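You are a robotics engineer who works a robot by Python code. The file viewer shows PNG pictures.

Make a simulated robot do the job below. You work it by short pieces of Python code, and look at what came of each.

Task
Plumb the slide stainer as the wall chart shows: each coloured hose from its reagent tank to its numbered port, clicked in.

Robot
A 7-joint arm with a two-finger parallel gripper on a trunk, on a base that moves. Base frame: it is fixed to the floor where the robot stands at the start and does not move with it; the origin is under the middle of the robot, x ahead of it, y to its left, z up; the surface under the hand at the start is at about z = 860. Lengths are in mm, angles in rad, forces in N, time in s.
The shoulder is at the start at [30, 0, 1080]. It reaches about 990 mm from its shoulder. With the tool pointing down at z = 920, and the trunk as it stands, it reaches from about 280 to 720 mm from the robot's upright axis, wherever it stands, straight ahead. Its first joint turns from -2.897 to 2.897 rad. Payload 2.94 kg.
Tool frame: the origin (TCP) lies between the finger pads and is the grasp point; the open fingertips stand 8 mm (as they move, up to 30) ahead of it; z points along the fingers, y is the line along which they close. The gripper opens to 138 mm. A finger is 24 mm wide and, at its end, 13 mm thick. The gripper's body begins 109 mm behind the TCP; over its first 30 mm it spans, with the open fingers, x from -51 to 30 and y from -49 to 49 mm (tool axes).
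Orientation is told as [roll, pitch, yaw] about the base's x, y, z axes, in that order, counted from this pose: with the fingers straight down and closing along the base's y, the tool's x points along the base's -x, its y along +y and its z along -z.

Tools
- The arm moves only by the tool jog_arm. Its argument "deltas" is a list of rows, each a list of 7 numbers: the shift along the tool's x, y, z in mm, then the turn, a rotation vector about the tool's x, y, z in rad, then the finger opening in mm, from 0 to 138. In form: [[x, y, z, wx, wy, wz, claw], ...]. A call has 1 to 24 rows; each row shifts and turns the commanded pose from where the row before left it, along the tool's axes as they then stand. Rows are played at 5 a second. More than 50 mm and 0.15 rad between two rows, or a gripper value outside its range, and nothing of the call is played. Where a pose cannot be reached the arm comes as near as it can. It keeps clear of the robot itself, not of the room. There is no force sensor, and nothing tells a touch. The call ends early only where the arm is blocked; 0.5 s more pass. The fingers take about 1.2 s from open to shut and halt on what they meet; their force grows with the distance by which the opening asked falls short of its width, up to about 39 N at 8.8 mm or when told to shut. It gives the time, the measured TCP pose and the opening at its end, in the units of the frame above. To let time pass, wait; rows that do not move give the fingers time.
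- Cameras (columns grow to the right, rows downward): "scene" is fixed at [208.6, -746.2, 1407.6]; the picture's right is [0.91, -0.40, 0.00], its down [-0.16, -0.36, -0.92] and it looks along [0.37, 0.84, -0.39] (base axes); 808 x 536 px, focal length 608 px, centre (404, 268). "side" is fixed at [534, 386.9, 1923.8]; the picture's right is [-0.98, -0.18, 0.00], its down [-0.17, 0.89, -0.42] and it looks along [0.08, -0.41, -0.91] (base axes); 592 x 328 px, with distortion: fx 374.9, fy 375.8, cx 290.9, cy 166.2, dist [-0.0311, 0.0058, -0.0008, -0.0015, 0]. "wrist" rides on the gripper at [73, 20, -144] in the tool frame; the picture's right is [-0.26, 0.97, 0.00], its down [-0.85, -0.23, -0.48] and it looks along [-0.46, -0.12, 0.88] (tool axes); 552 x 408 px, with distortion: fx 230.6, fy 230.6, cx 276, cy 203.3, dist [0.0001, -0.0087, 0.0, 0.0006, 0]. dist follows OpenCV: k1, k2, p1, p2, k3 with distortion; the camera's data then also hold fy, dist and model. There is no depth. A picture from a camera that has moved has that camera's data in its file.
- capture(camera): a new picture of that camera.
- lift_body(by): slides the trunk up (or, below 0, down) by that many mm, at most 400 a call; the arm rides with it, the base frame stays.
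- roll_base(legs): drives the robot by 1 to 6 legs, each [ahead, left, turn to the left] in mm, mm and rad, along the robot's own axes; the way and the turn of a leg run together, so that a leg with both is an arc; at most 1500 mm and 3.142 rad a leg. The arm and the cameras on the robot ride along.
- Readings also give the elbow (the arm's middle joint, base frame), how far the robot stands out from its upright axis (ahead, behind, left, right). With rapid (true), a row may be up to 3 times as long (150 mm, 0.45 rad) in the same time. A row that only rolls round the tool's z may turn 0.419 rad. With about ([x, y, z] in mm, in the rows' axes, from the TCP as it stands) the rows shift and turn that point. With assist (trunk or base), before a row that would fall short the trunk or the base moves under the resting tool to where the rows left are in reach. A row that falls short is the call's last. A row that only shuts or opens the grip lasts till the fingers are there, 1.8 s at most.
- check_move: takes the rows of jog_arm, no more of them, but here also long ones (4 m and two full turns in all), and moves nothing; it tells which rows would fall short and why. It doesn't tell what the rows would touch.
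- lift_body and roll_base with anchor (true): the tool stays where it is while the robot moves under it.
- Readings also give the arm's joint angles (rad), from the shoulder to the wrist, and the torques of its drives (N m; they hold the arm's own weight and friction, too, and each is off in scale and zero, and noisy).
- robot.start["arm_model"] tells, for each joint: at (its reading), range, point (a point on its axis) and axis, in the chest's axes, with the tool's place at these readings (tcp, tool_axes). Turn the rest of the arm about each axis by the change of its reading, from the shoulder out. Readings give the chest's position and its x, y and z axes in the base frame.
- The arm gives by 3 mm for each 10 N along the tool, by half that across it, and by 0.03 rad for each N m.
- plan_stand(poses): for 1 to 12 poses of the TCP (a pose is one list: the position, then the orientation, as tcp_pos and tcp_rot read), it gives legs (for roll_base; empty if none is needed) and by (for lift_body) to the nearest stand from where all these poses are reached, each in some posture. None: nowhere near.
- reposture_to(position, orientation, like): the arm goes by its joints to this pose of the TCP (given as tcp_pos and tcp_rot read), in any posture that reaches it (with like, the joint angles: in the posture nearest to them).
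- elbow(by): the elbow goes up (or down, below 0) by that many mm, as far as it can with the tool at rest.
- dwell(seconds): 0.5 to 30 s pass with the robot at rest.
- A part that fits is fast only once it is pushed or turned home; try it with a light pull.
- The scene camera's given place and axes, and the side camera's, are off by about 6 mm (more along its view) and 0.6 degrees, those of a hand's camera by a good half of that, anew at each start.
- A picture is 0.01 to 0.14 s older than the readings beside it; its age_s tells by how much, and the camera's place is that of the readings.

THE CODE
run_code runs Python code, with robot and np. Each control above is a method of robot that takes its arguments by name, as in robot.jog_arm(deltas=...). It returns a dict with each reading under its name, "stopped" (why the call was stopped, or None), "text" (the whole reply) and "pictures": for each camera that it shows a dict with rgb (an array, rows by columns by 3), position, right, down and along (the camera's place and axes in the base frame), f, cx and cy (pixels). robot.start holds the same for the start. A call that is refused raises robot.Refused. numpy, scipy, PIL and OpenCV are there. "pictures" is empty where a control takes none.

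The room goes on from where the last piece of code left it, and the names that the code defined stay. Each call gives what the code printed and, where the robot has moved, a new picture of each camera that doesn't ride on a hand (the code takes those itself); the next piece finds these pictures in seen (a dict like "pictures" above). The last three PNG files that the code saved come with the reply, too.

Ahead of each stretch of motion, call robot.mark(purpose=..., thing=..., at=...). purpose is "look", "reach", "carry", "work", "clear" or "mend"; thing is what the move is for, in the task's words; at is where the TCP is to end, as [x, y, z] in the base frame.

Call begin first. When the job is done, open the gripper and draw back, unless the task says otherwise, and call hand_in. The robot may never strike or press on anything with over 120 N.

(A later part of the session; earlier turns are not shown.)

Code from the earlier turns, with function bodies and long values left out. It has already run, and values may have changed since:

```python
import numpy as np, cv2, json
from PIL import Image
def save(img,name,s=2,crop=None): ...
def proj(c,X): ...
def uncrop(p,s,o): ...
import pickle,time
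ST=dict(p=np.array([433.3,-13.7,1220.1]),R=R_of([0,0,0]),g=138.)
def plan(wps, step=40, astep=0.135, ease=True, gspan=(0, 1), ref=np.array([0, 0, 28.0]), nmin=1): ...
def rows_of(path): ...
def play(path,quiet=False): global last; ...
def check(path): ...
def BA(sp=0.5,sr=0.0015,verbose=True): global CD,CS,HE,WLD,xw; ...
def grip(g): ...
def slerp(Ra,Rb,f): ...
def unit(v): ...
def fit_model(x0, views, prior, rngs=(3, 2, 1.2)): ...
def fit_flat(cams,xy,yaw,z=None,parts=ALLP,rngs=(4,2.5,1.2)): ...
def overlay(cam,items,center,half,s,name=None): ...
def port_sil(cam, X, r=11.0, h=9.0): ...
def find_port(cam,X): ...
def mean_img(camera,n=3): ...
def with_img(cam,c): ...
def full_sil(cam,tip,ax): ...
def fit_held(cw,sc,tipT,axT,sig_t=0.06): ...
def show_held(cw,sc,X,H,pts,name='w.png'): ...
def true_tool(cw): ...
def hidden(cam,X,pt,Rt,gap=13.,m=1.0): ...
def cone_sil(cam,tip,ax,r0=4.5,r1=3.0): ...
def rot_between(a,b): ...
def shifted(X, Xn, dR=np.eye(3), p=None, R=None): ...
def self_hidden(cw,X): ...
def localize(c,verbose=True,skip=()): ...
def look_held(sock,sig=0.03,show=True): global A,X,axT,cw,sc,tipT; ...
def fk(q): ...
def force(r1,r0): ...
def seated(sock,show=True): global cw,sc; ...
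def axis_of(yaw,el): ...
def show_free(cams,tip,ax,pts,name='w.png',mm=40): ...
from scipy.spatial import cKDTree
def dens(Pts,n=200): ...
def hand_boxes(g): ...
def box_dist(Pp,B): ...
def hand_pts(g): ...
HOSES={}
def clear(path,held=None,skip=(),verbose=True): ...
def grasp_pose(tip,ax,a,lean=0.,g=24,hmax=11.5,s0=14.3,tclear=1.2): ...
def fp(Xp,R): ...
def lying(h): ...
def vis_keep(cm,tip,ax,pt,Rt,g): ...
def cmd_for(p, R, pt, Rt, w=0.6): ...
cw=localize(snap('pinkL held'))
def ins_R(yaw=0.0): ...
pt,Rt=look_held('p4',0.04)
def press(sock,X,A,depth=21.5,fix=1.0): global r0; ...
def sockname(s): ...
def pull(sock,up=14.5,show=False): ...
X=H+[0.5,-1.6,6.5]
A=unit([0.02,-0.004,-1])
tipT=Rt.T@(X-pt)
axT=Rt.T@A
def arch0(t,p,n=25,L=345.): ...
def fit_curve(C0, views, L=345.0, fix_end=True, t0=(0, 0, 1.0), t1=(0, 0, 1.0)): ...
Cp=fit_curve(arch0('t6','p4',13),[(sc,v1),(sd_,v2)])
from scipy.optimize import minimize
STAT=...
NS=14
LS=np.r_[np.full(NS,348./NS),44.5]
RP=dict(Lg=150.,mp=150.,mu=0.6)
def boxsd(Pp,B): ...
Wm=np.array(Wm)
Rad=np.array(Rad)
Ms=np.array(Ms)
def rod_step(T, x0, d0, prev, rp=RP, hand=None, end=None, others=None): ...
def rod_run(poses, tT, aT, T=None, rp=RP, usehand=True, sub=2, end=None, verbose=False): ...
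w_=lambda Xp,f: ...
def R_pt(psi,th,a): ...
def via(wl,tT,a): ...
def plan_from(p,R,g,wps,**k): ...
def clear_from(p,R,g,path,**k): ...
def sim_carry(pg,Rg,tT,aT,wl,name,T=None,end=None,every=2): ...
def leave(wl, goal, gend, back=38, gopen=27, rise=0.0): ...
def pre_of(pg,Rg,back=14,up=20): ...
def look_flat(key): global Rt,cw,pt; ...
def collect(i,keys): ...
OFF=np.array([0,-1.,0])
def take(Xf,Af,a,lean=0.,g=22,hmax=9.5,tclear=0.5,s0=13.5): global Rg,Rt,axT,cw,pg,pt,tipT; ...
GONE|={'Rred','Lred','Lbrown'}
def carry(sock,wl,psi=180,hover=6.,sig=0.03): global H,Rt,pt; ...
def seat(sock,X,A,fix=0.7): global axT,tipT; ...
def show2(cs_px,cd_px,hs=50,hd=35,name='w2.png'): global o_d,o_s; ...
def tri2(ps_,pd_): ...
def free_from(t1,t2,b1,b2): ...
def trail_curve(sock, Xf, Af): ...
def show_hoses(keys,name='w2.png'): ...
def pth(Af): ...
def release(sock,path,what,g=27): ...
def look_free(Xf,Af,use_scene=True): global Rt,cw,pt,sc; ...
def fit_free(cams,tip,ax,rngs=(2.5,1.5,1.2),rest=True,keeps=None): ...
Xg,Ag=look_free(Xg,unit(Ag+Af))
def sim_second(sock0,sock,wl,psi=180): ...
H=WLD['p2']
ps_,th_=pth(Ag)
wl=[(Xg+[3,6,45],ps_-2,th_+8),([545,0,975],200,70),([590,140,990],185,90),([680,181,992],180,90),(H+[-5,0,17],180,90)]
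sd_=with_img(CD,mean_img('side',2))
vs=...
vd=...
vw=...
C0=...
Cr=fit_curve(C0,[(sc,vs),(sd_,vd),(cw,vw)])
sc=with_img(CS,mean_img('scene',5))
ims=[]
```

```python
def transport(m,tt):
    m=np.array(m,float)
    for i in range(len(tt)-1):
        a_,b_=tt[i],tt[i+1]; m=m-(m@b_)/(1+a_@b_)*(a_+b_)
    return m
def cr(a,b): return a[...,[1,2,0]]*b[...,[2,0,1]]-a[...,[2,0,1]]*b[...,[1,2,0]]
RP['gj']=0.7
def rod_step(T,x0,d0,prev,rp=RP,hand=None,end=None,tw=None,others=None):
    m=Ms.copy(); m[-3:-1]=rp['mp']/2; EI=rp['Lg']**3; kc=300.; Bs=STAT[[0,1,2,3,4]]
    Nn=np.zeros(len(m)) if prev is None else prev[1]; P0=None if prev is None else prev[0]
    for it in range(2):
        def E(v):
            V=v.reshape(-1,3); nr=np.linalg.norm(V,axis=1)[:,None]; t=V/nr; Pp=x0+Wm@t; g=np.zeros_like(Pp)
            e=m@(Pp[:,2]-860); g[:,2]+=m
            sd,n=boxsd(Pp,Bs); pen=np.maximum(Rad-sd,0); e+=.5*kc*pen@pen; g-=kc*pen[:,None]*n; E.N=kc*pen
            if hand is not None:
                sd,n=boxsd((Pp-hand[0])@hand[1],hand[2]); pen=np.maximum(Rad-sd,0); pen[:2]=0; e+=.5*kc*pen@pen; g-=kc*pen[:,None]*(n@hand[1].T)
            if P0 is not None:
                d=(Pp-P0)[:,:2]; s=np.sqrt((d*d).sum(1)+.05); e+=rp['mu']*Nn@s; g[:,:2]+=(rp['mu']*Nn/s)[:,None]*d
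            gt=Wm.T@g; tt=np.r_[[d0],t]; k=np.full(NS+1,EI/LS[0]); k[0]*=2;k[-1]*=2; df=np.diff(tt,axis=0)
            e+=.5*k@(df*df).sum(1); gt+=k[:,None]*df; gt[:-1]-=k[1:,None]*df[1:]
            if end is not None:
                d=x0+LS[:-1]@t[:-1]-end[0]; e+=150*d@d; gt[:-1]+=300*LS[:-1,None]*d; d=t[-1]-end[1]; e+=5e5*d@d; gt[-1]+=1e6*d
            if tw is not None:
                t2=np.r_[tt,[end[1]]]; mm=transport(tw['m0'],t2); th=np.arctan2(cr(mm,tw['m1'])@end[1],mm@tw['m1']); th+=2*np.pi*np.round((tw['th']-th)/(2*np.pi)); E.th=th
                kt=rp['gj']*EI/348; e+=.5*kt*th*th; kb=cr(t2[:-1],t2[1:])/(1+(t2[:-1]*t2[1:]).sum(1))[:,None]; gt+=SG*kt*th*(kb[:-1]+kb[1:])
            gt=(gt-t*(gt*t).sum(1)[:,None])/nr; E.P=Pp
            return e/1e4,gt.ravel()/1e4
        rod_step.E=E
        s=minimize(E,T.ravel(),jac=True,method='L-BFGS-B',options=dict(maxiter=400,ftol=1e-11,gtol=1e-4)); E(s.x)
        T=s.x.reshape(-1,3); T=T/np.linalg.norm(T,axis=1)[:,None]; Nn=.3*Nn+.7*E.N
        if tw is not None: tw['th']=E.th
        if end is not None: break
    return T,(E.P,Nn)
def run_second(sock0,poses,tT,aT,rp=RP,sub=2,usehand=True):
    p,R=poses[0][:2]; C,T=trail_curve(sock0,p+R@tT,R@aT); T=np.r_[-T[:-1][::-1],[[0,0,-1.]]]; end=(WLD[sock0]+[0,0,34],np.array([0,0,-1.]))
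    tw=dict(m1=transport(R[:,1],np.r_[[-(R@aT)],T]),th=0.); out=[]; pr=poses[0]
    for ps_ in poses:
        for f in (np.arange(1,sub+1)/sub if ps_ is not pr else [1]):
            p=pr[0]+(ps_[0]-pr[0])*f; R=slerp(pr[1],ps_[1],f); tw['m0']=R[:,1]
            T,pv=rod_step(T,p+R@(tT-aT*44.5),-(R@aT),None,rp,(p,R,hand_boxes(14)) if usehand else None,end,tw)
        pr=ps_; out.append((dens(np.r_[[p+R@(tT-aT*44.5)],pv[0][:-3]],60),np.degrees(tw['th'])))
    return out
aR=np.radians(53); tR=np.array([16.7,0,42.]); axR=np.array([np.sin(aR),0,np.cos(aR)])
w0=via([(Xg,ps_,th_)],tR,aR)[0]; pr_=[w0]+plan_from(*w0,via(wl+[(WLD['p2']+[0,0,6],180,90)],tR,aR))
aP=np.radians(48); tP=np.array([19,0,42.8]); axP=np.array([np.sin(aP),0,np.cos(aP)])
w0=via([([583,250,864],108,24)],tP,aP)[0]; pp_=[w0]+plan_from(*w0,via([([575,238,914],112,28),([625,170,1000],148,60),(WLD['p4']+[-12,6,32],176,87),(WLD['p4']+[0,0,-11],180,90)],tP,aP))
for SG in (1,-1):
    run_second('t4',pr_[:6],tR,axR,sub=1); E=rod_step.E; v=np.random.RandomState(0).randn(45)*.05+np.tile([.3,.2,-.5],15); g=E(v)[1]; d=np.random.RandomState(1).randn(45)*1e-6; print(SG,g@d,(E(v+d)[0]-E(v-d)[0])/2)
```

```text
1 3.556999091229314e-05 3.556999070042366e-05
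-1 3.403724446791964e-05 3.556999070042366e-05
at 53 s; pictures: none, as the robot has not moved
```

```python
SG=1; t0=time.time()
for gj in (0.3,0.7,1.0,1.5):
    rp=dict(RP,gj=gj)
    o=run_second('t6',pp_,tP,axP,rp); C=o[-1][0]; print(gj,'pink tw',round(o[-1][1]),'top',C[C[:,2].argmax()].round(0),'d',cKDTree(dens(C,300)).query(Cp)[0].round(0))
    o=run_second('t4',pr_,tR,axR,rp); C=o[-1][0]; print(gj,'red tw',round(o[-1][1]),'top',C[C[:,2].argmax()].round(0),'d',cKDTree(dens(C,300)).query(Cr)[0].round(0),round(time.time()-t0))
```

```text
0.3 pink tw -146 top [ 685.   23. 1128.] d [ 2.  6. 13. 22. 28. 28. 23. 18. 12.  9.  6.  3.  1.]
0.3 red tw -397 top [ 701.  123. 1135.] d [ 1.  6. 20. 39. 60. 48. 28.  9. 13. 32. 49. 61. 61. 49. 31. 15.  5.  2.  1.] 6
0.7 pink tw -140 top [ 689.   20. 1128.] d [ 2.  5. 10. 16. 21. 22. 19. 16. 12.  9.  6.  3.  1.]
0.7 red tw -309 top [ 778.  151. 1101.] d [ 1.  4. 12. 24. 40. 48. 29. 10. 12. 31. 47. 55. 49. 34. 17.  5.  2.  3.  1.] 10
1.0 pink tw -135 top [ 693.   19. 1128.] d [ 2.  4.  8. 12. 16. 16. 15. 14. 12.  9.  7.  3.  1.]
1.0 red tw 175 top [ 696.  230. 1085.] d [ 1.  7. 16. 28. 42. 49. 29. 11. 12. 30. 46. 55. 53. 44. 31. 18. 10.  4.  1.] 14
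1.5 pink tw -126 top [ 703.   16. 1127.] d [ 2.  3.  5.  7.  7.  6.  6.  9. 10.  9.  7.  4.  1.]
1.5 red tw 98 top [ 718.  222. 1072.] d [ 1.  6. 12. 18. 28. 37. 30. 11. 12. 30. 44. 50. 47. 40. 30. 19. 11.  4.  1.] 19
at 53 s; pictures: none, as the robot has not moved
```

```python
RP['gj']=1.6
HOSES['red']=dens(Cr-np.outer(np.clip(np.arange(19)/12,0,1),[0,0,14]),60)
a=np.radians(45); CUR='brown'
pg,Rg,tT,aT,h=grasp_pose(WLD['Lbrown'],[0,1,0],a,0,g=22,s0=13.5,tclear=0.5)
H=WLD['p1']
for wl in ([([566,268,915],92,10),([575,275,1010],115,60),([640,250,1030],165,90),(H+[-14,1,22],180,90),(H+[0,0,6],180,90)],
           [([566,272,915],92,10),([570,310,1030],115,60),([640,270,1050],165,90),(H+[-14,1,22],180,90),(H+[0,0,6],180,90)]):
    o,T=sim_carry(pg,Rg,tT,aT,wl,'brown',every=4)
```

```text
static: 11(table) 29 34 41 51 61 72 82 89 89 89 88 86 84 83 82 78 52 24 13 -4(ledge)
 hoses: 11 32 59 81 101 120 136 145 148 147 145 142 138 131 120 106 85 50 25 24 24
0 [566. 269. 867.] far tip [ 566. -167.  867.] [ 0.   -1.    0.04] top [ 566. -165.  867.] [(18, 'green')]
4 [566. 270. 956.] far tip [ 566. -136.  866.] [-0.06 -1.   -0.02] top [574. 209. 979.] [(23, 'green')]
8 [ 572.  276. 1005.] far tip [573. -69. 862.] [-0.13 -0.92 -0.36] top [ 591.  210. 1054.] []
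12 [ 590.  268. 1022.] far tip [583. -28. 861.] [-0.2  -0.82 -0.54] top [ 609.  217. 1087.] []
16 [ 632.  252. 1030.] far tip [589.  -8. 861.] [-0.16 -0.71 -0.68] top [ 631.  216. 1105.] []
20 [724. 232. 969.] far tip [589.  -8. 861.] [-0.07 -0.91 -0.42] top [ 684.  203. 1056.] []
21 [724. 232. 952.] far tip [589.  -8. 862.] [-0.   -0.94 -0.35] top [ 679.  206. 1041.] []
 static: 11(table) 29 34 43 56 72 90 105 116 121 120 118 115 112 108 106 104 82 53 24 13 -4(ledge)
 hoses: 11 32 61 86 111 134 155 167 173 175 173 170 165 155 142 128 113 79 49 25 24 24
0 [566. 269. 867.] far tip [ 566. -167.  867.] [ 0.   -1.    0.04] top [ 566. -165.  867.] [(18, 'green')]
4 [566. 283. 961.] far tip [ 567. -122.  866.] [-0.05 -1.   -0.02] top [573. 222. 983.] [(24, 'green')]
8 [ 568.  310. 1022.] far tip [576. -27. 862.] [-0.11 -0.91 -0.4 ] top [ 584.  258. 1070.] []
12 [ 583.  302. 1041.] far tip [585.  20. 861.] [-0.17 -0.76 -0.62] top [ 603.  253. 1104.] []
16 [ 626.  278. 1049.] far tip [591.  37. 861.] [-0.17 -0.62 -0.77] top [ 628.  239. 1123.] []
20 [715. 233. 980.] far tip [591.  37. 861.] [ 0.21 -0.85 -0.48] top [ 670.  207. 1069.] []
22 [724. 232. 952.] far tip [591.  36. 861.] [ 0.2  -0.85 -0.48] top [ 666.  200. 1052.] []
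at 53 s; pictures: none, as the robot has not moved
```

```python
for wl in ([([560,268,915],93,10),([530,290,1015],115,60),([620,260,1025],165,90),(H+[-14,1,22],180,90),(H+[0,0,6],180,90)],
           [([558,272,915],93,10),([510,305,1020],115,60),([600,275,1030],165,90),(H+[-14,1,22],180,90),(H+[0,0,6],180,90)]):
    o,T=sim_carry(pg,Rg,tT,aT,wl,'brown',every=5)
```

```text
static: 11(table) 33 40 54 68 83 97 109 118 123 125 121 113 103 94 85 79 68 48 24 13 -4(ledge)
 hoses: 10 30 56 79 101 122 140 155 165 170 172 171 170 170 157 139 121 85 51 25 24 24
0 [566. 269. 867.] far tip [ 566. -167.  867.] [ 0.   -1.    0.04] top [ 566. -165.  867.] [(18, 'green')]
5 [544. 277. 974.] far tip [ 566. -116.  865.] [ 0.   -1.   -0.09] top [ 555.  216. 1003.] [(23, 'green')]
10 [ 531.  289. 1017.] far tip [568. -31. 862.] [-0.03 -0.89 -0.45] top [ 554.  233. 1075.] []
15 [ 583.  271. 1024.] far tip [571.  -6. 861.] [-0.15 -0.77 -0.62] top [ 594.  230. 1097.] []
20 [715. 233. 980.] far tip [572.  -3. 861.] [-0.17 -0.86 -0.47] top [ 677.  201. 1066.] []
22 [724. 232. 952.] far tip [572.  -3. 862.] [-0.09 -0.93 -0.36] top [ 679.  206. 1042.] []
 static: 11(table) 34 44 61 79 99 116 131 141 145 146 140 131 120 109 98 84 69 49 24 13 -4(ledge)
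 hoses: 11 31 60 85 110 133 152 164 170 173 174 177 180 178 174 156 128 89 52 25 24 24
0 [566. 269. 867.] far tip [ 566. -167.  867.] [ 0.   -1.    0.04] top [ 566. -165.  867.] [(18, 'green')]
5 [532. 290. 979.] far tip [ 566. -100.  865.] [ 0.04 -0.99 -0.12] top [ 544.  229. 1009.] [(21, 'green')]
10 [ 512.  303. 1022.] far tip [562.  -9. 861.] [ 0.02 -0.87 -0.49] top [ 535.  248. 1081.] [(19, 'green')]
15 [ 571.  284. 1029.] far tip [564.  14. 861.] [-0.12 -0.74 -0.66] top [ 581.  244. 1103.] [(21, 'green')]
20 [715. 233. 980.] far tip [563.  16. 861.] [-0.6  -0.49 -0.63] top [ 698.  187. 1073.] [(2, 'red'), (22, 'green')]
22 [724. 232. 952.] far tip [563.  15. 861.] [-0.6  -0.48 -0.64] top [ 699.  173. 1056.] [(0, 'red'), (21, 'green')]
at 53 s; pictures: none, as the robot has not moved
```

```python
wlB=[([560,268,915],93,10),([530,290,1015],115,60),([620,260,1025],165,90),(H+[-14,1,22],180,90)]
path=leave([([610,205,1020],150,55),([570,235,935],97,8)],(pre_of(pg,Rg),Rg),22,back=48)
clear(path); check(path)
release('p2',path,'brown hose, port end')
Xf,Af=look_flat('Lbrown')
```

```text
static: 19 39 53 57 61 65 68 71 74 72 68 62 54 45 38 33 28 23 22 25
 hoses: 5(red:11) 11 28 41 53 64 74 84 92 101 104 105 102 95 84 65 49 39 29 20
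20 every row is in reach
t 53.4 n 1 tcp [697.8 183.4 995.4] err [-0.7 -0.7  0.4] [ 0.003 -0.    -0.002] gap 27.2 stop None chest 1079.5
t 57.9 n 20 tcp [565.4 218.3 918.1] err [-0.7 -1.3 -0.3] [-0.001 -0.002 -0.003] gap 22.1 stop None chest 1080.9
loc t1:0.1 t2:0.4 Lyellow:0.1 Lwhite:0.2 Lblue:1.2 Lblack:0.6 [-0.281  1.     0.106  0.     0.003  0.   ]
Lbrown [566.275 269.42  867.007] moved [ 0.2 -0.   0. ] [-0.008  1.     0.   ] med 0.19 tool-cmd [ 0.2 -0.4 -0. ]
at 58 s; pictures: scene, side, w.png
```

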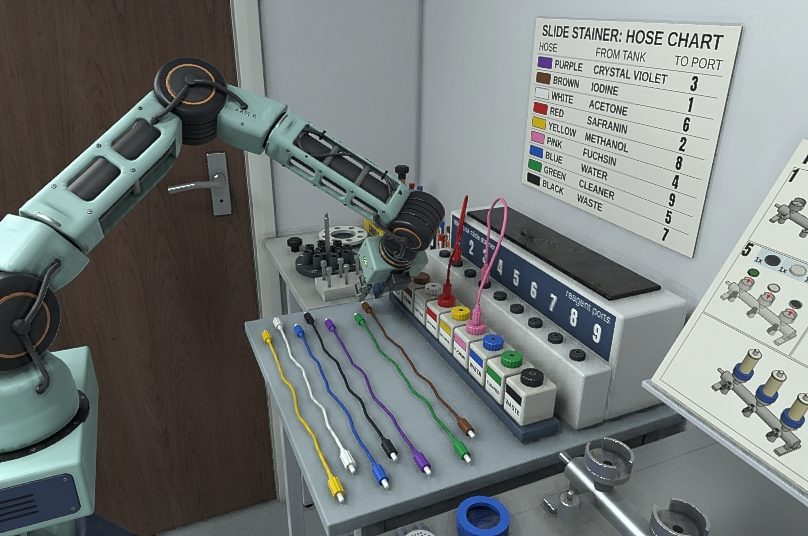

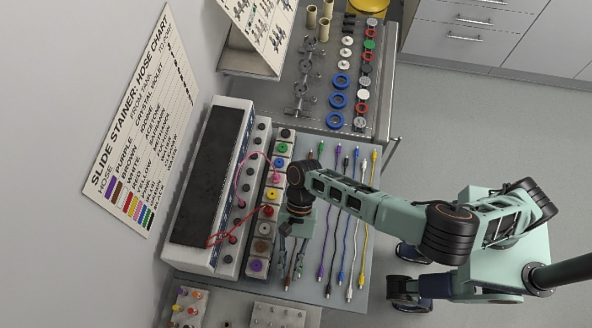

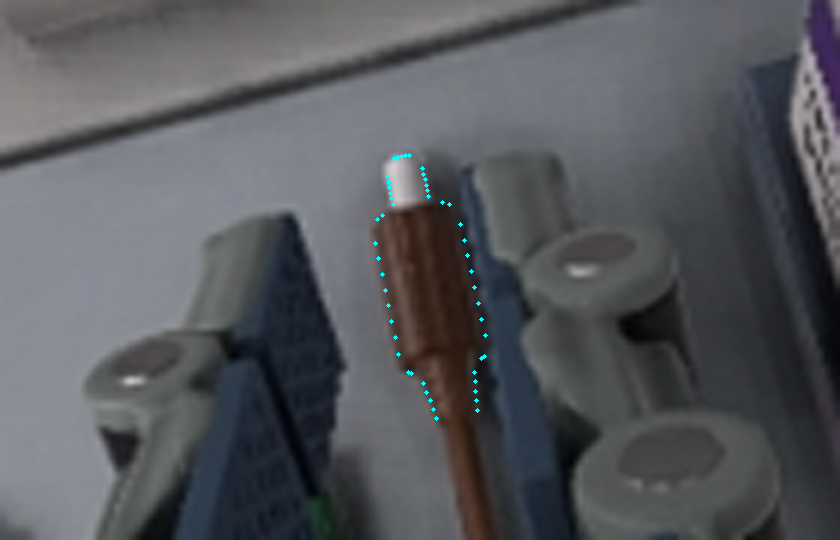

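```python
def check(path,strict=False):
    idx=list(range(len(path))) if len(path)<=24 else sorted(set(np.round(np.linspace(0,len(path)-1,24)).astype(int)))
    t=robot.check_move(deltas=rows_of([path[i] for i in idx]))['text']; print(len(path),t)
    if strict and 'every row is in reach' not in t: raise RuntimeError('reach')
def carry(sock,wl,psi=180,hover=6.,sig=0.03):
    global pt,Rt,H
    H=WLD[sock]; a_=np.arctan2(axT[0],axT[2])
    wps=[(p-OFF,R,g) for p,R,g in via(wl+[(H+[0,0,hover],psi,90)],tipT,a_)]
    path=plan(wps); clear(path,held=tipT,skip=[CUR]); check(path,True)
    robot.mark(purpose='carry',thing='%s hose to %s'%(CUR,sockname(sock)),at=list(path[-1][0]-[0,0,hover+11]))
    play(path); print(last['joint angles'])
    pt,Rt=look_held(sock,sig); print('by grasp',(pt+Rt@tipT-H).round(2),(Rt@axT).round(3))
take(Xf,Af,a)
assert 11.5<last['finger_gap']<14.5
GONE|={'Rbrown','Lbrown'}; del HOSES['brown']
carry('p1',wlB)
```

```text
h 5.9
 static: 22 15 4(table) 1(table)
 hoses: 16 8(green:10) 4(green:10) 3(green:10)
t 60.0 n 1 tcp [565.9 226.8 889.3] err [-0.5 -2.3  0.7] [-0.001 -0.001  0.002] gap 12.8 stop None chest 1080.5
loc t1:0.1 t2:0.4 Lyellow:0.2 Lwhite:0.1 Lblue:1.3 Lblack:0.8 [ 1.185  0.765  0.457 -0.     0.003  0.001]
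in hand [14.   0.1 43.9] [0.706 0.005 0.708] planned [13.7  0.  44.2]
slip [-0.05  0.5   0.22  0.   -0.  ]
 static: 11(table) 33 40 54 68 83 97 109 118 123 125 121 113 104 94 86 79 68 48 24 13
 hoses: 11 30 57 79 102 122 140 155 165 170 172 171 170 170 157 139 121 85 51 25 24
21 every row is in reach
t 64.7 n 21 tcp [ 701.5  232.2 1010.1] err [-1.  -1.1 -0.2] [-0.004 -0.003 -0.005] gap 12.8 stop None chest 1081.0
[-1.077, 0.77, -0.942, 1.587, 0.7, 0.349, -0.044]
loc t1:0.1 p1:0.1 t2:0.2 t3:0.1 p3:0.1 p5:0.1 p6:0.2 [ 0.492  0.643  0.665  0.001 -0.001 -0.001]
p1 tip-hole [ 2.44 -0.09  4.27] axis [-0.052 -0.005 -0.999] slip [ 1.33  0.17 -2.2   0.06 -0.  ] sd [0.44 0.02] tool-cmd [ 1.6 -0.9 -0.5]
by grasp [ 1.8  -0.2   5.56] [ 0.004 -0.004 -1.   ]
at 65 s; pictures: scene, side, w.png
```

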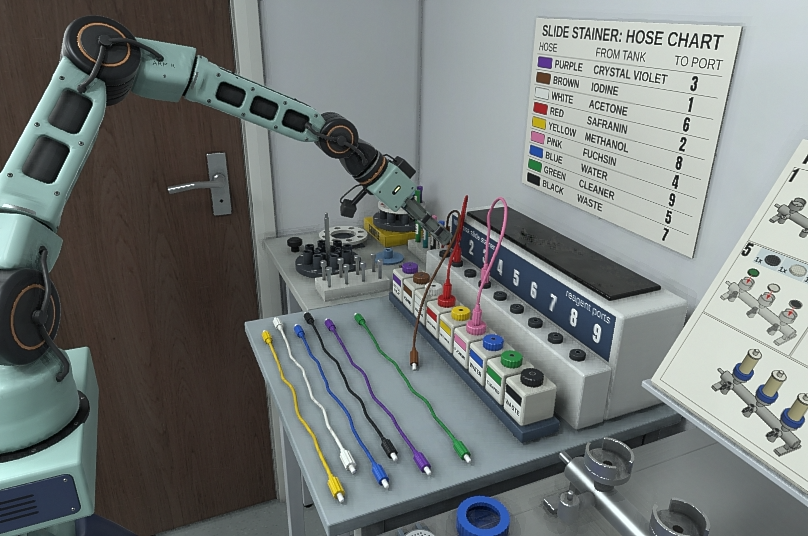

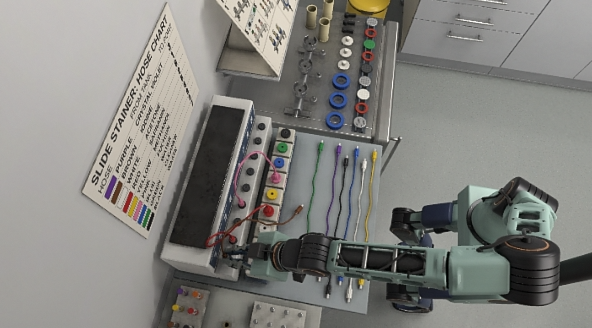

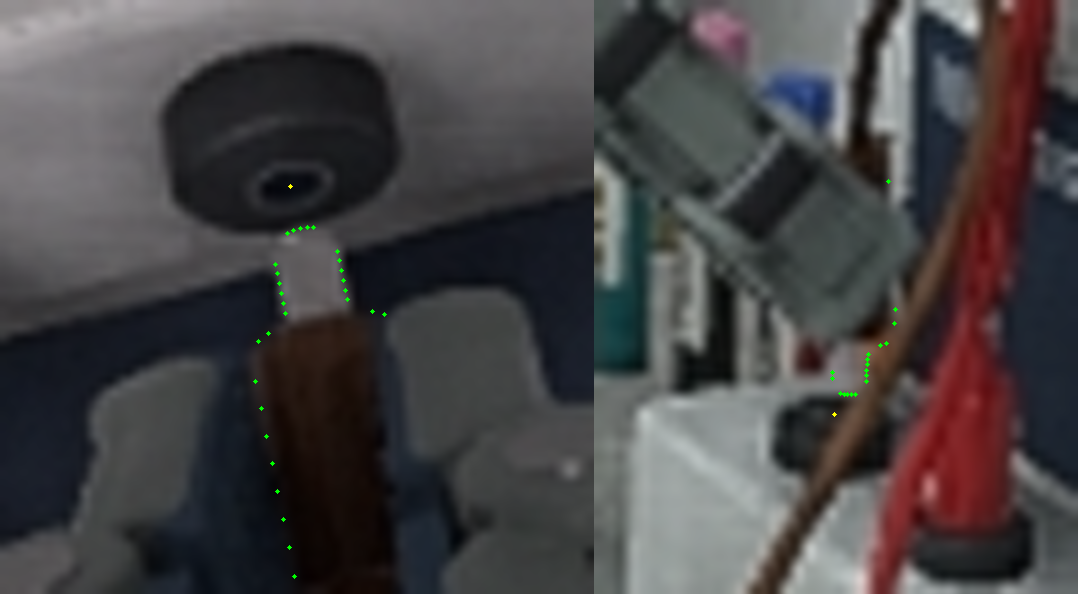

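```python
seat('p1',H+[2.1,-0.15,5.2],unit([-0.015,-0.004,-1]))
sc=with_img(CS,mean_img('scene',2)); sd_=with_img(CD,mean_img('side',2)); show2((420,345),(290,215))
```

```text
t 66.1 n 6 tcp [699.5 231.5 993.7] err [ 0.2 -1.8 10.3] [-0.001 -0.02  -0.002] gap 12.8 stop None chest 1080.8
force [-2.7  0.5 14.4]
p1 tip by tool [  0.2   0.  -10.8] tool-cmd [ 1.9 -1.2  9.9]
t 68.2 n 2 tcp [699.6 231.3 993.8] err [-0.2 -2.  -4.1] [-0.004  0.006 -0.001] gap 12.8 stop None chest 1081.4
force [ 2.2 -0.7 -7.3]
p1 tip by tool [ -0.1   0.  -10.6] tool-cmd [ 2.  -1.  -3.9]
HOLDS
at 68 s; pictures: scene, side, w.png, w2.png
```

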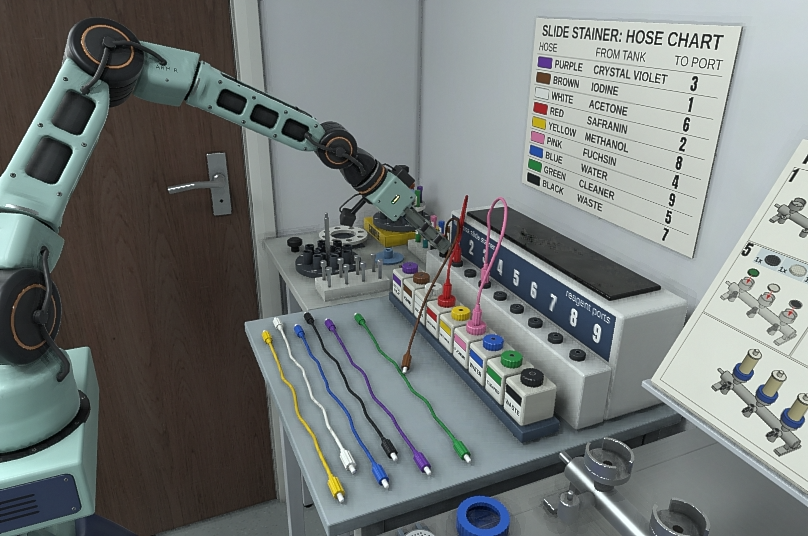

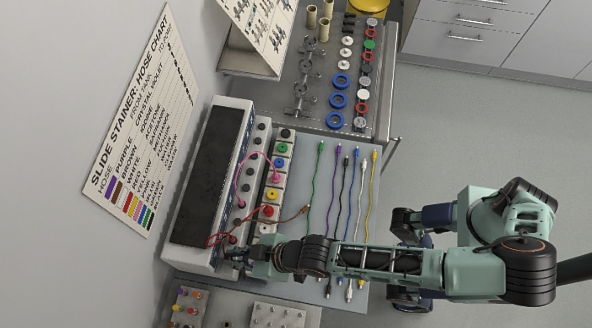

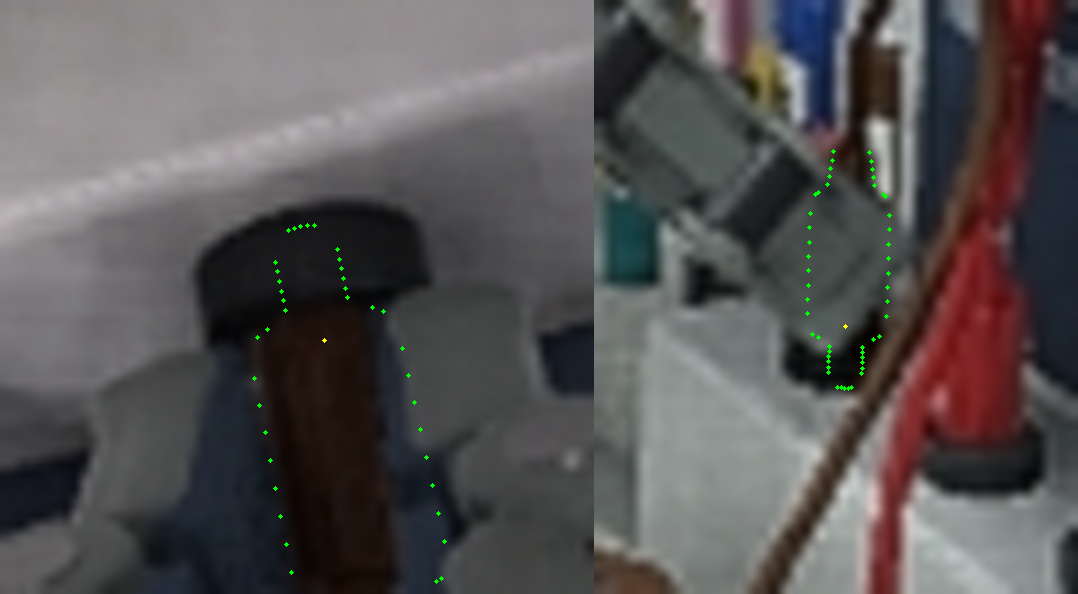

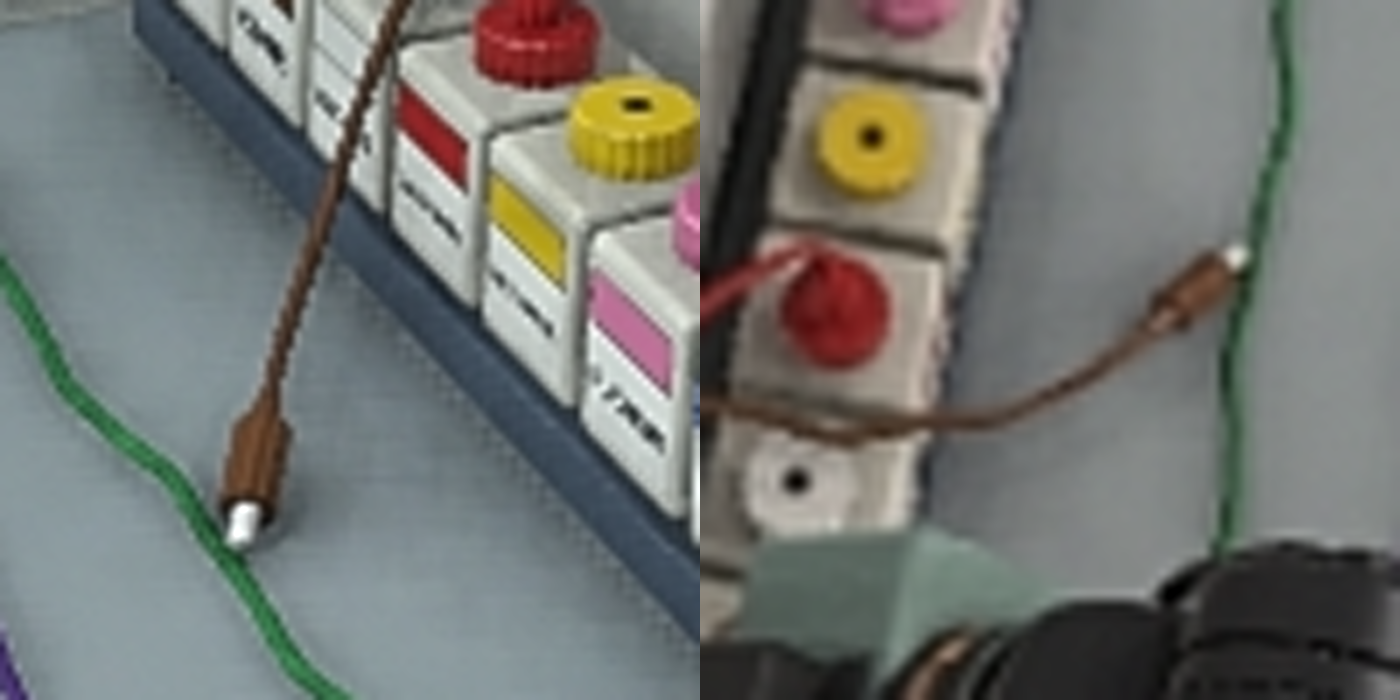

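```python
Xf,Af=free_from((238,545),(1240,250),(272,392),(1148,330)); ps_,th_=pth(Af)
HOSES['brown'],Tr=trail_curve('p1',Xf,Af); show_hoses(['brown','red'])
for a_ in (45,53):
    pg,Rg,tT,aT,h=grasp_pose(Xf,Af,np.radians(a_),0,g=24,s0=13.5,hmax=8.5); print(a_,h); clear_from(pg-Rg[:,2]*28,Rg,24,[(pg-Rg[:,2]*27,Rg,24),(pg,Rg,24)])
a=np.radians(53)
path=leave([([580,150,1010],200,60),(Xf+[6,18,82],ps_-4,th_+13)],(pre_of(pg,Rg,28,5),Rg),24,back=45); clear(path+[(pg,Rg,24)]); check(path)
```

```text
[544.4  16.5 863.4] [567.3  50.9 879. ] 44.2
[544.2  16.5 863.5] [-0.52  -0.8   -0.298] psi 237.0 th 17.0 [ 0.36  0.01  0.02 -0.11  0.15 -0.08 -0.06]
45 8.5
 static: 16 4(table)
 hoses: 4(red:0) -1(green:5)
53 8.5
 static: 20 5(table)
 hoses: 6(red:0) 0(green:5)
 static: 22 43 54 56 64 71 74 74 69 64 56 49 27 20 5(table)
 hoses: -4(brown:11) -2(brown:11) 0(brown:11) 5(brown:10) 3(brown:10) 20 35 47 59 69 74 67 23 9(red:0) 0(green:5)
14 every row is in reach
at 68 s; pictures: scene, side, w.png, w2.png
```

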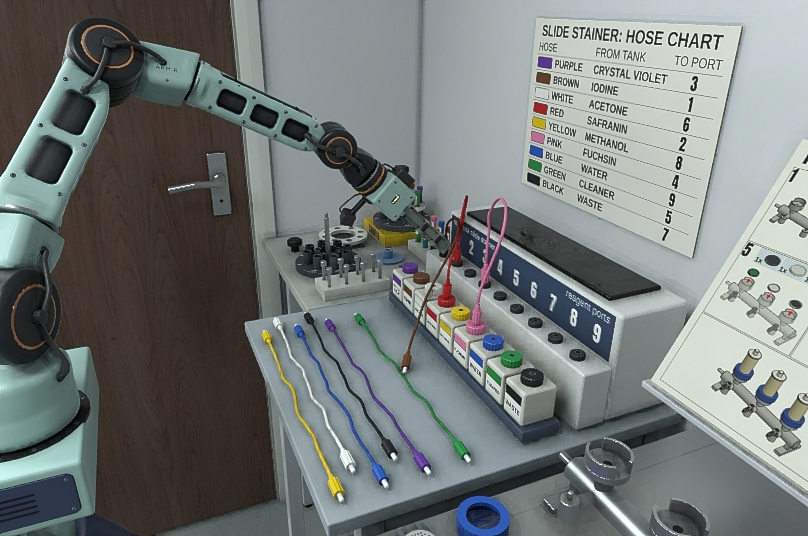

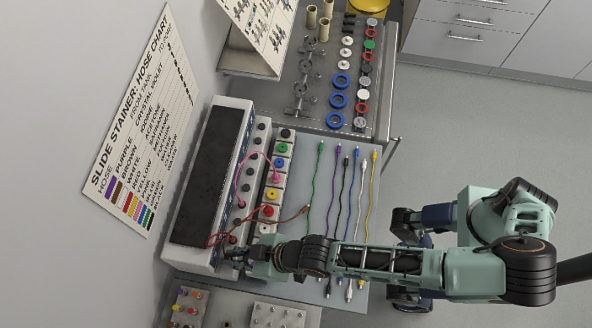

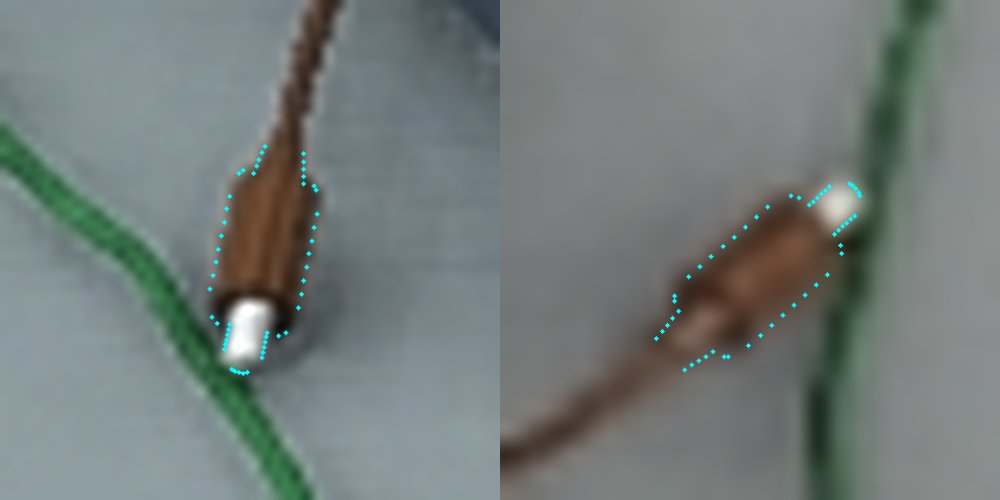

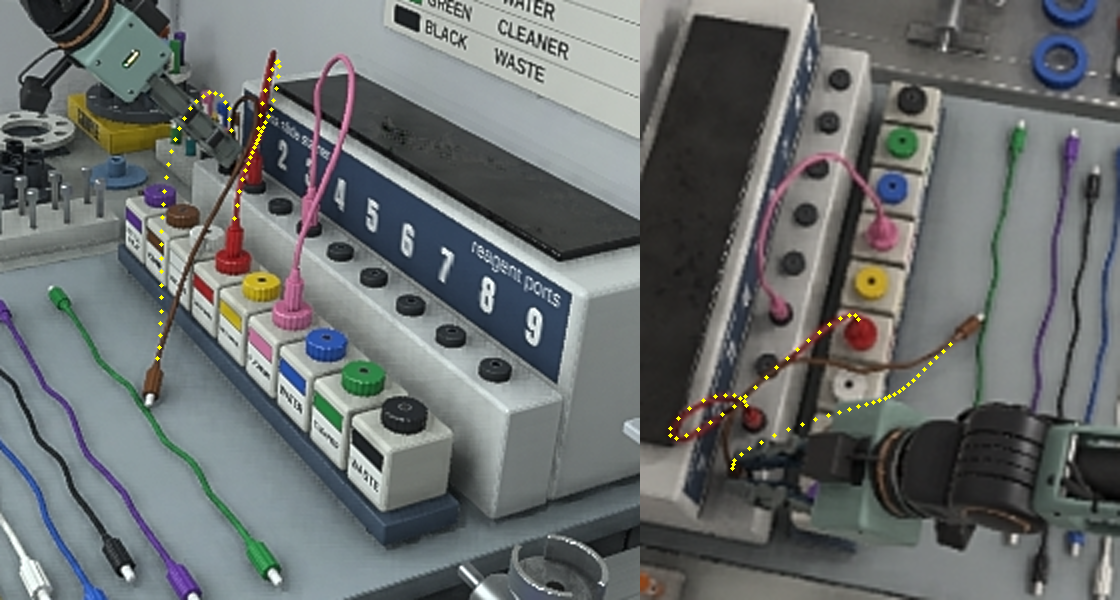

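```python
a=np.radians(53)
pg,Rg,tT,aT,h=grasp_pose(Xf,Af,a,np.radians(-0),g=22,s0=13.5,hmax=7.5)
path=leave([([570,160,1010],200,60),(Xf+[3,18,80],ps_-4,th_+13)],(pre_of(pg,Rg,26,5),Rg),22,back=45); clear(path+[(pg,Rg,22)],skip=['brown'])
release('p1',path,'brown hose, tank end')
Xg,Ag=look_free(Xf,Af)
```

```text
static: 23 43 54 57 68 76 79 78 73 67 59 52 29 21 5(table)
 hoses: 25 33 54 72 83 86 80 72 70 73 76 68 23 9(red:0) 1(green:5)
t 69.0 n 1 tcp [698.8 231.6 997.7] err [-1.  -1.7 -0.2] [ 0.001 -0.002  0.   ] gap 27.6 stop None chest 1079.8
t 72.3 n 14 tcp [565.8  48.3 924. ] err [-0.1 -2.6 -0.9] [-0.003  0.002 -0.001] gap 21.5 stop None chest 1080.4
loc p6:0.1 t7:0.1 Lpurple:0.3 [ 0.469 -0.519  0.401 -0.001 -0.001  0.002]
[543.8  16.1 863.3] [-0.53  -0.788 -0.313] moved [-0.4 -0.4 -0.2] [-0.01  0.01 -0.01] sd [ 0.32  0.    0.02 -0.   -0.   -0.13 -0.22] tool-cmd [ 0.8 -1.6 -1.6]
at 72 s; pictures: scene, side, w.png
```

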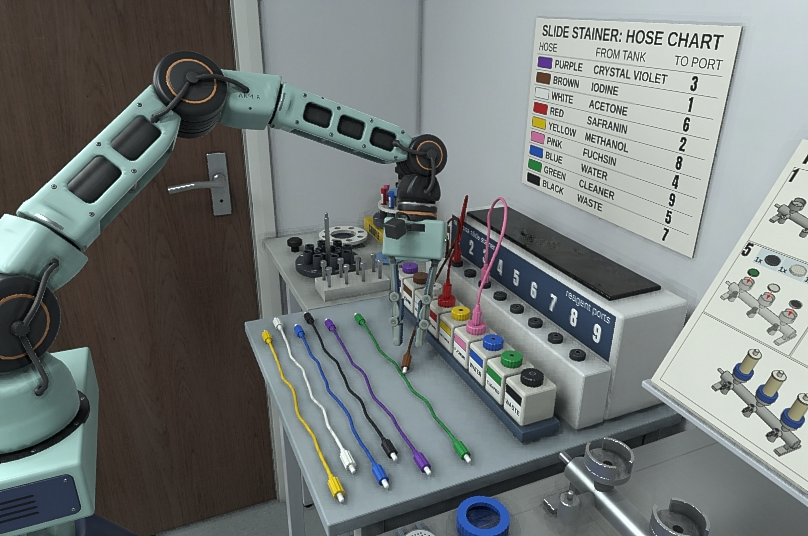

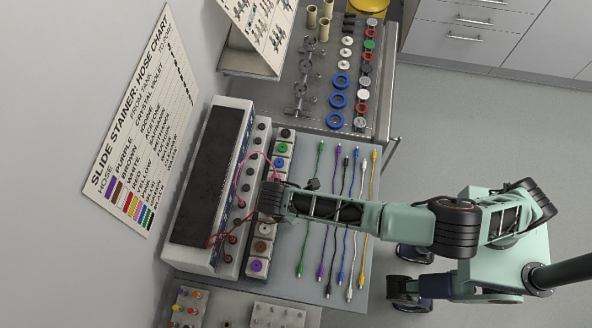

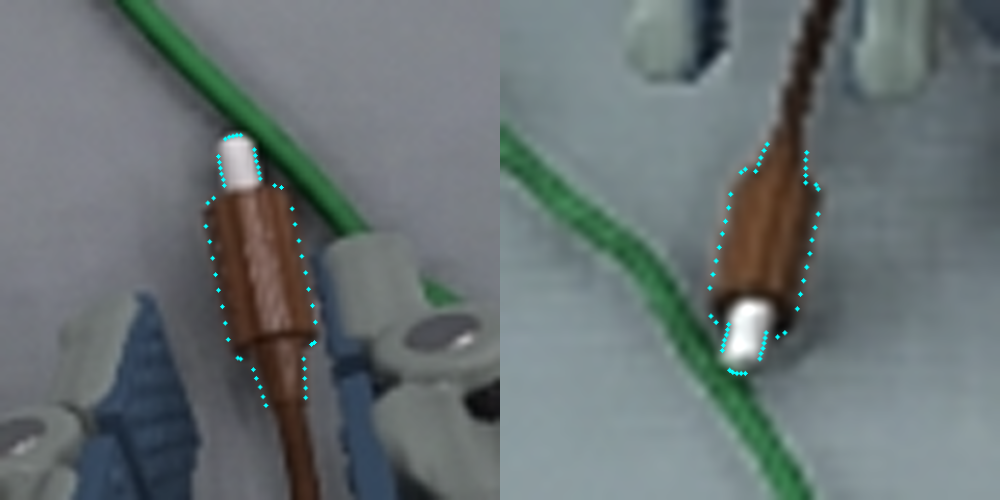

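```python
take(Xg,Ag,a,g=22,hmax=8,tclear=5.8)
def sim_second(sock0,sock,wl,psi=180,every=3,show=True):
    a_=np.arctan2(axT[0],axT[2]); H=WLD[sock]
    path=plan(via(wl+[(H+[0,0,6],psi,90)],tipT,a_)); path+=[(path[-1][0]-[0,0,17],path[-1][1],0)]; ps=[(ST['p'],ST['R'],0)]+path
    o=run_second(sock0,ps,tipT,axT,sub=1); clear(path,held=tipT,skip=[CUR])
    for i in list(range(0,len(o)-1,every))+[len(o)-1]:
        Pd=o[i][0]; ds=[(round(cKDTree(v).query(Pd)[0].min()-5),k) for k,v in HOSES.items() if k!=CUR]
        print(i,(ps[i][0]+ps[i][1]@tipT).round(0),'tw',round(o[i][1]),'top',Pd[Pd[:,2].argmax()].round(0),[d for d in sorted(ds)[:3] if d[0]<20])
    return o[-1][0]
H=WLD['t2']; ps_,th_=pth(Ag)
wl=[(Xg+[0,4,45],ps_-2,th_+8),([560,100,975],210,70),(H+[-22,-12,34],183,90),(H+[-3,-1,16],180,90)]
Cb=sim_second('p1','t2',wl); print(Cb[::6].round(0))
```

```text
h 7.3
 static: 21 7(table)
 hoses: 6(red:0) 2(green:5)
t 73.9 n 1 tcp [559.   41.9 896.8] err [-1.2 -1.  -0.2] [-0.003 -0.    -0.   ] gap 13.4 stop None chest 1080.3
loc Lpurple:0.1 [-0.546  0.47   0.669  0.001  0.001  0.   ]
in hand [17.7 -2.4 39.7] [ 0.798 -0.005  0.603] planned [18.5  0.  40.6]
slip [ 0.35  0.43  1.68  0.   -0.01]
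 static: 14 35 44 49 55 62 66 70 72 69 58 45 35 17 5(cap2) -6(cap2)
 hoses: 12 37 63 76 75 70 67 66 66 64 61 59 55 51 52 60
0 [544.  18. 865.] tw -1 top [ 683.  207. 1050.] []
3 [544.  26. 928.] tw 15 top [ 665.  196. 1086.] []
6 [550.  61. 962.] tw 32 top [ 666.  186. 1114.] []
9 [562. 105. 976.] tw 35 top [ 662.  178. 1132.] []
12 [603. 150. 981.] tw 39 top [ 683.  195. 1147.] []
15 [650. 182. 953.] tw 39 top [ 690.  208. 1143.] []
16 [650. 182. 936.] tw 39 top [ 673.  207. 1134.] []
[[ 650.  182.  981.]
 [ 645.  182. 1016.]
 [ 636.  182. 1050.]
 [ 635.  185. 1085.]
 [ 647.  194. 1117.]
 [ 673.  207. 1134.]
 [ 704.  220. 1125.]
 [ 724.  229. 1098.]
 [ 729.  232. 1064.]
 [ 727.  233. 1028.]]
at 74 s; pictures: scene, side, w.png
```

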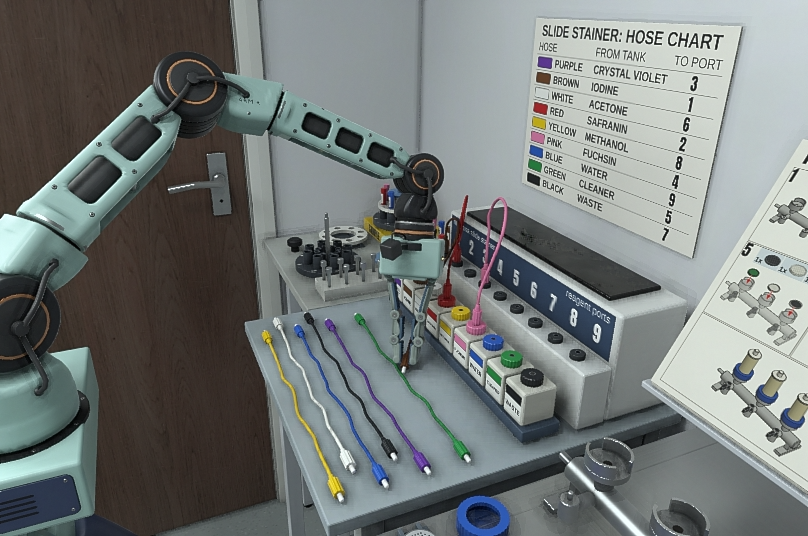

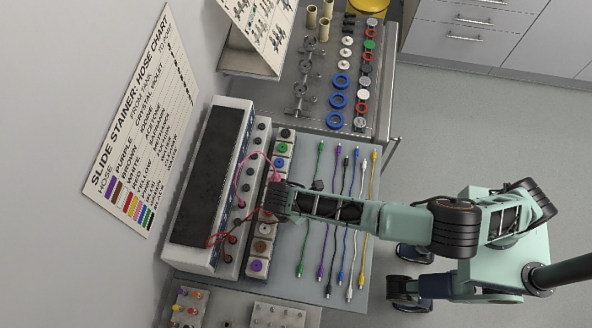

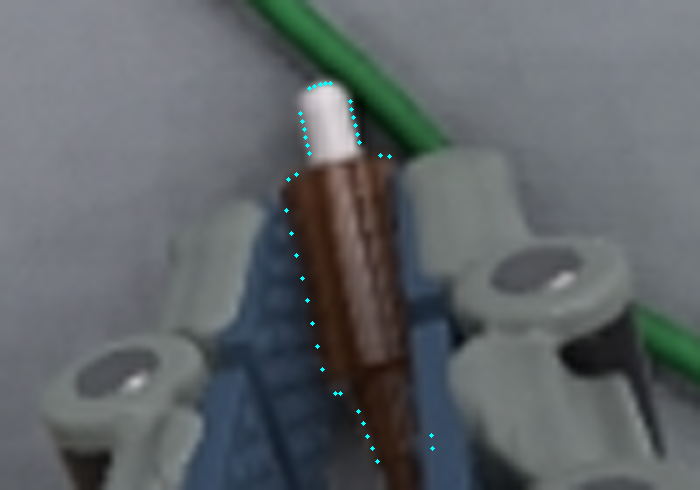

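```python
carry('t2',wl,sig=0.04)
```

```text
static: 14 35 44 49 55 62 66 70 72 69 58 45 35 17 5(cap2)
 hoses: 12 36 63 75 74 69 67 66 66 64 62 59 56 51 53
15 every row is in reach
t 77.6 n 15 tcp [627.7 183.4 991.4] err [-1.7  0.3 -0.2] [-0.001  0.004  0.   ] gap 13.4 stop None chest 1080.7
[-0.513, 0.393, -0.075, 2.04, 1.148, -0.363, -0.82]
loc t1:0.1 t2:0.5 t3:0.1 t5:0.1 p5:1.0 p6:0.2 p8:0.1 p9:0.1 [ 0.585 -0.334 -0.161 -0.002  0.001 -0.001]
t2 tip-hole [0.18 1.35 5.75] axis [ 0.006  0.001 -1.   ] slip [ 0.46  0.01 -0.29 -0.01  0.  ] sd [0.2  0.01] tool-cmd [-0.2  0.3  0.3]
by grasp [-0.43  1.27  6.21] [-0.006 -0.001 -1.   ]
at 78 s; pictures: scene, side, w.png
```

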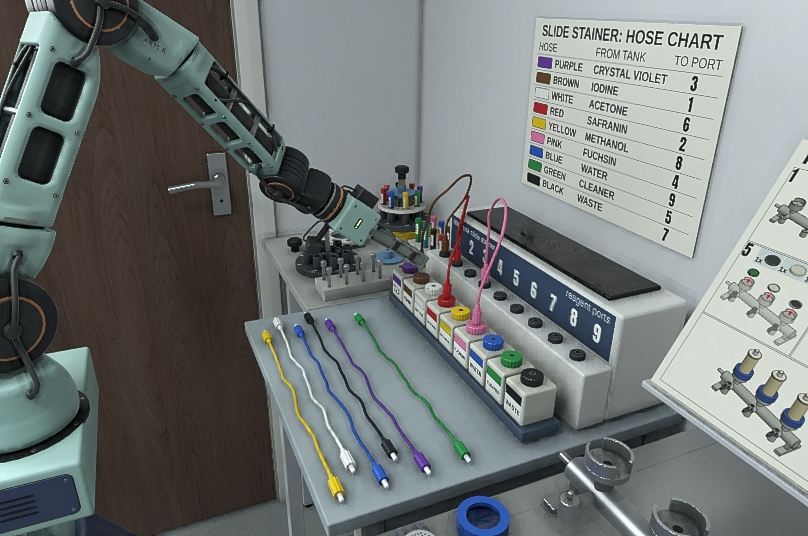

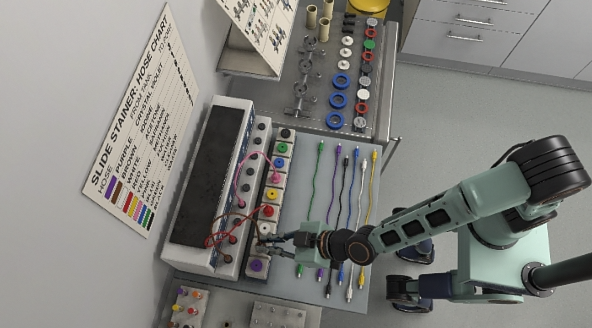

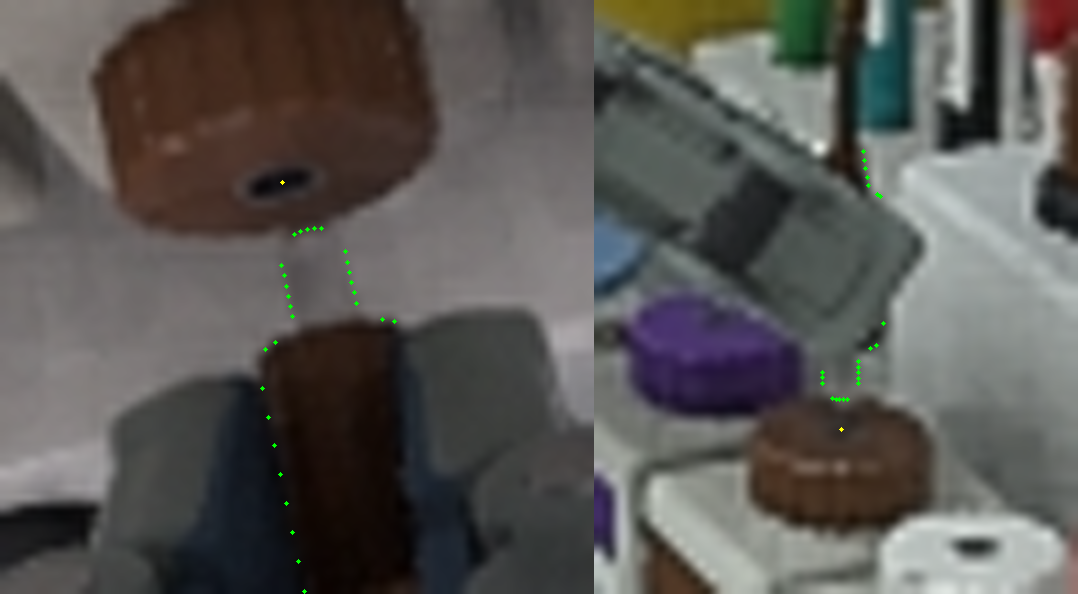

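```python
seat('t2',H+[-0.1,1.33,5.85],unit([0,0,-1]))
sc=with_img(CS,mean_img('scene',2)); sd_=with_img(CD,mean_img('side',2))
save(sc['rgb'],'s.png',6,(400,160,530,320)); save(sd_['rgb'],'d.png',8,(190,140,300,280))
```

```text
t 79.0 n 6 tcp [625.7 182.2 975.6] err [-3.2  0.4 11.4] [ 0.001 -0.021 -0.   ] gap 12.6 stop None chest 1080.7
force [ 3.1  2.  14.5]
t2 tip by tool [  0.5   0.1 -10.7] tool-cmd [-0.1  0.3 10.6]
t 79.7 n 2 tcp [628.4 182.7 975. ] err [-1.   0.9 -3.7] [-0.002  0.006  0.001] gap 12.6 stop None chest 1078.5
force [ 1.6  1.2 -6. ]
t2 tip by tool [  0.5  -0.1 -10.7] tool-cmd [ 0.6  0.2 -3.3]
HOLDS
at 80 s; pictures: scene, side, w.png, s.png, d.png
```

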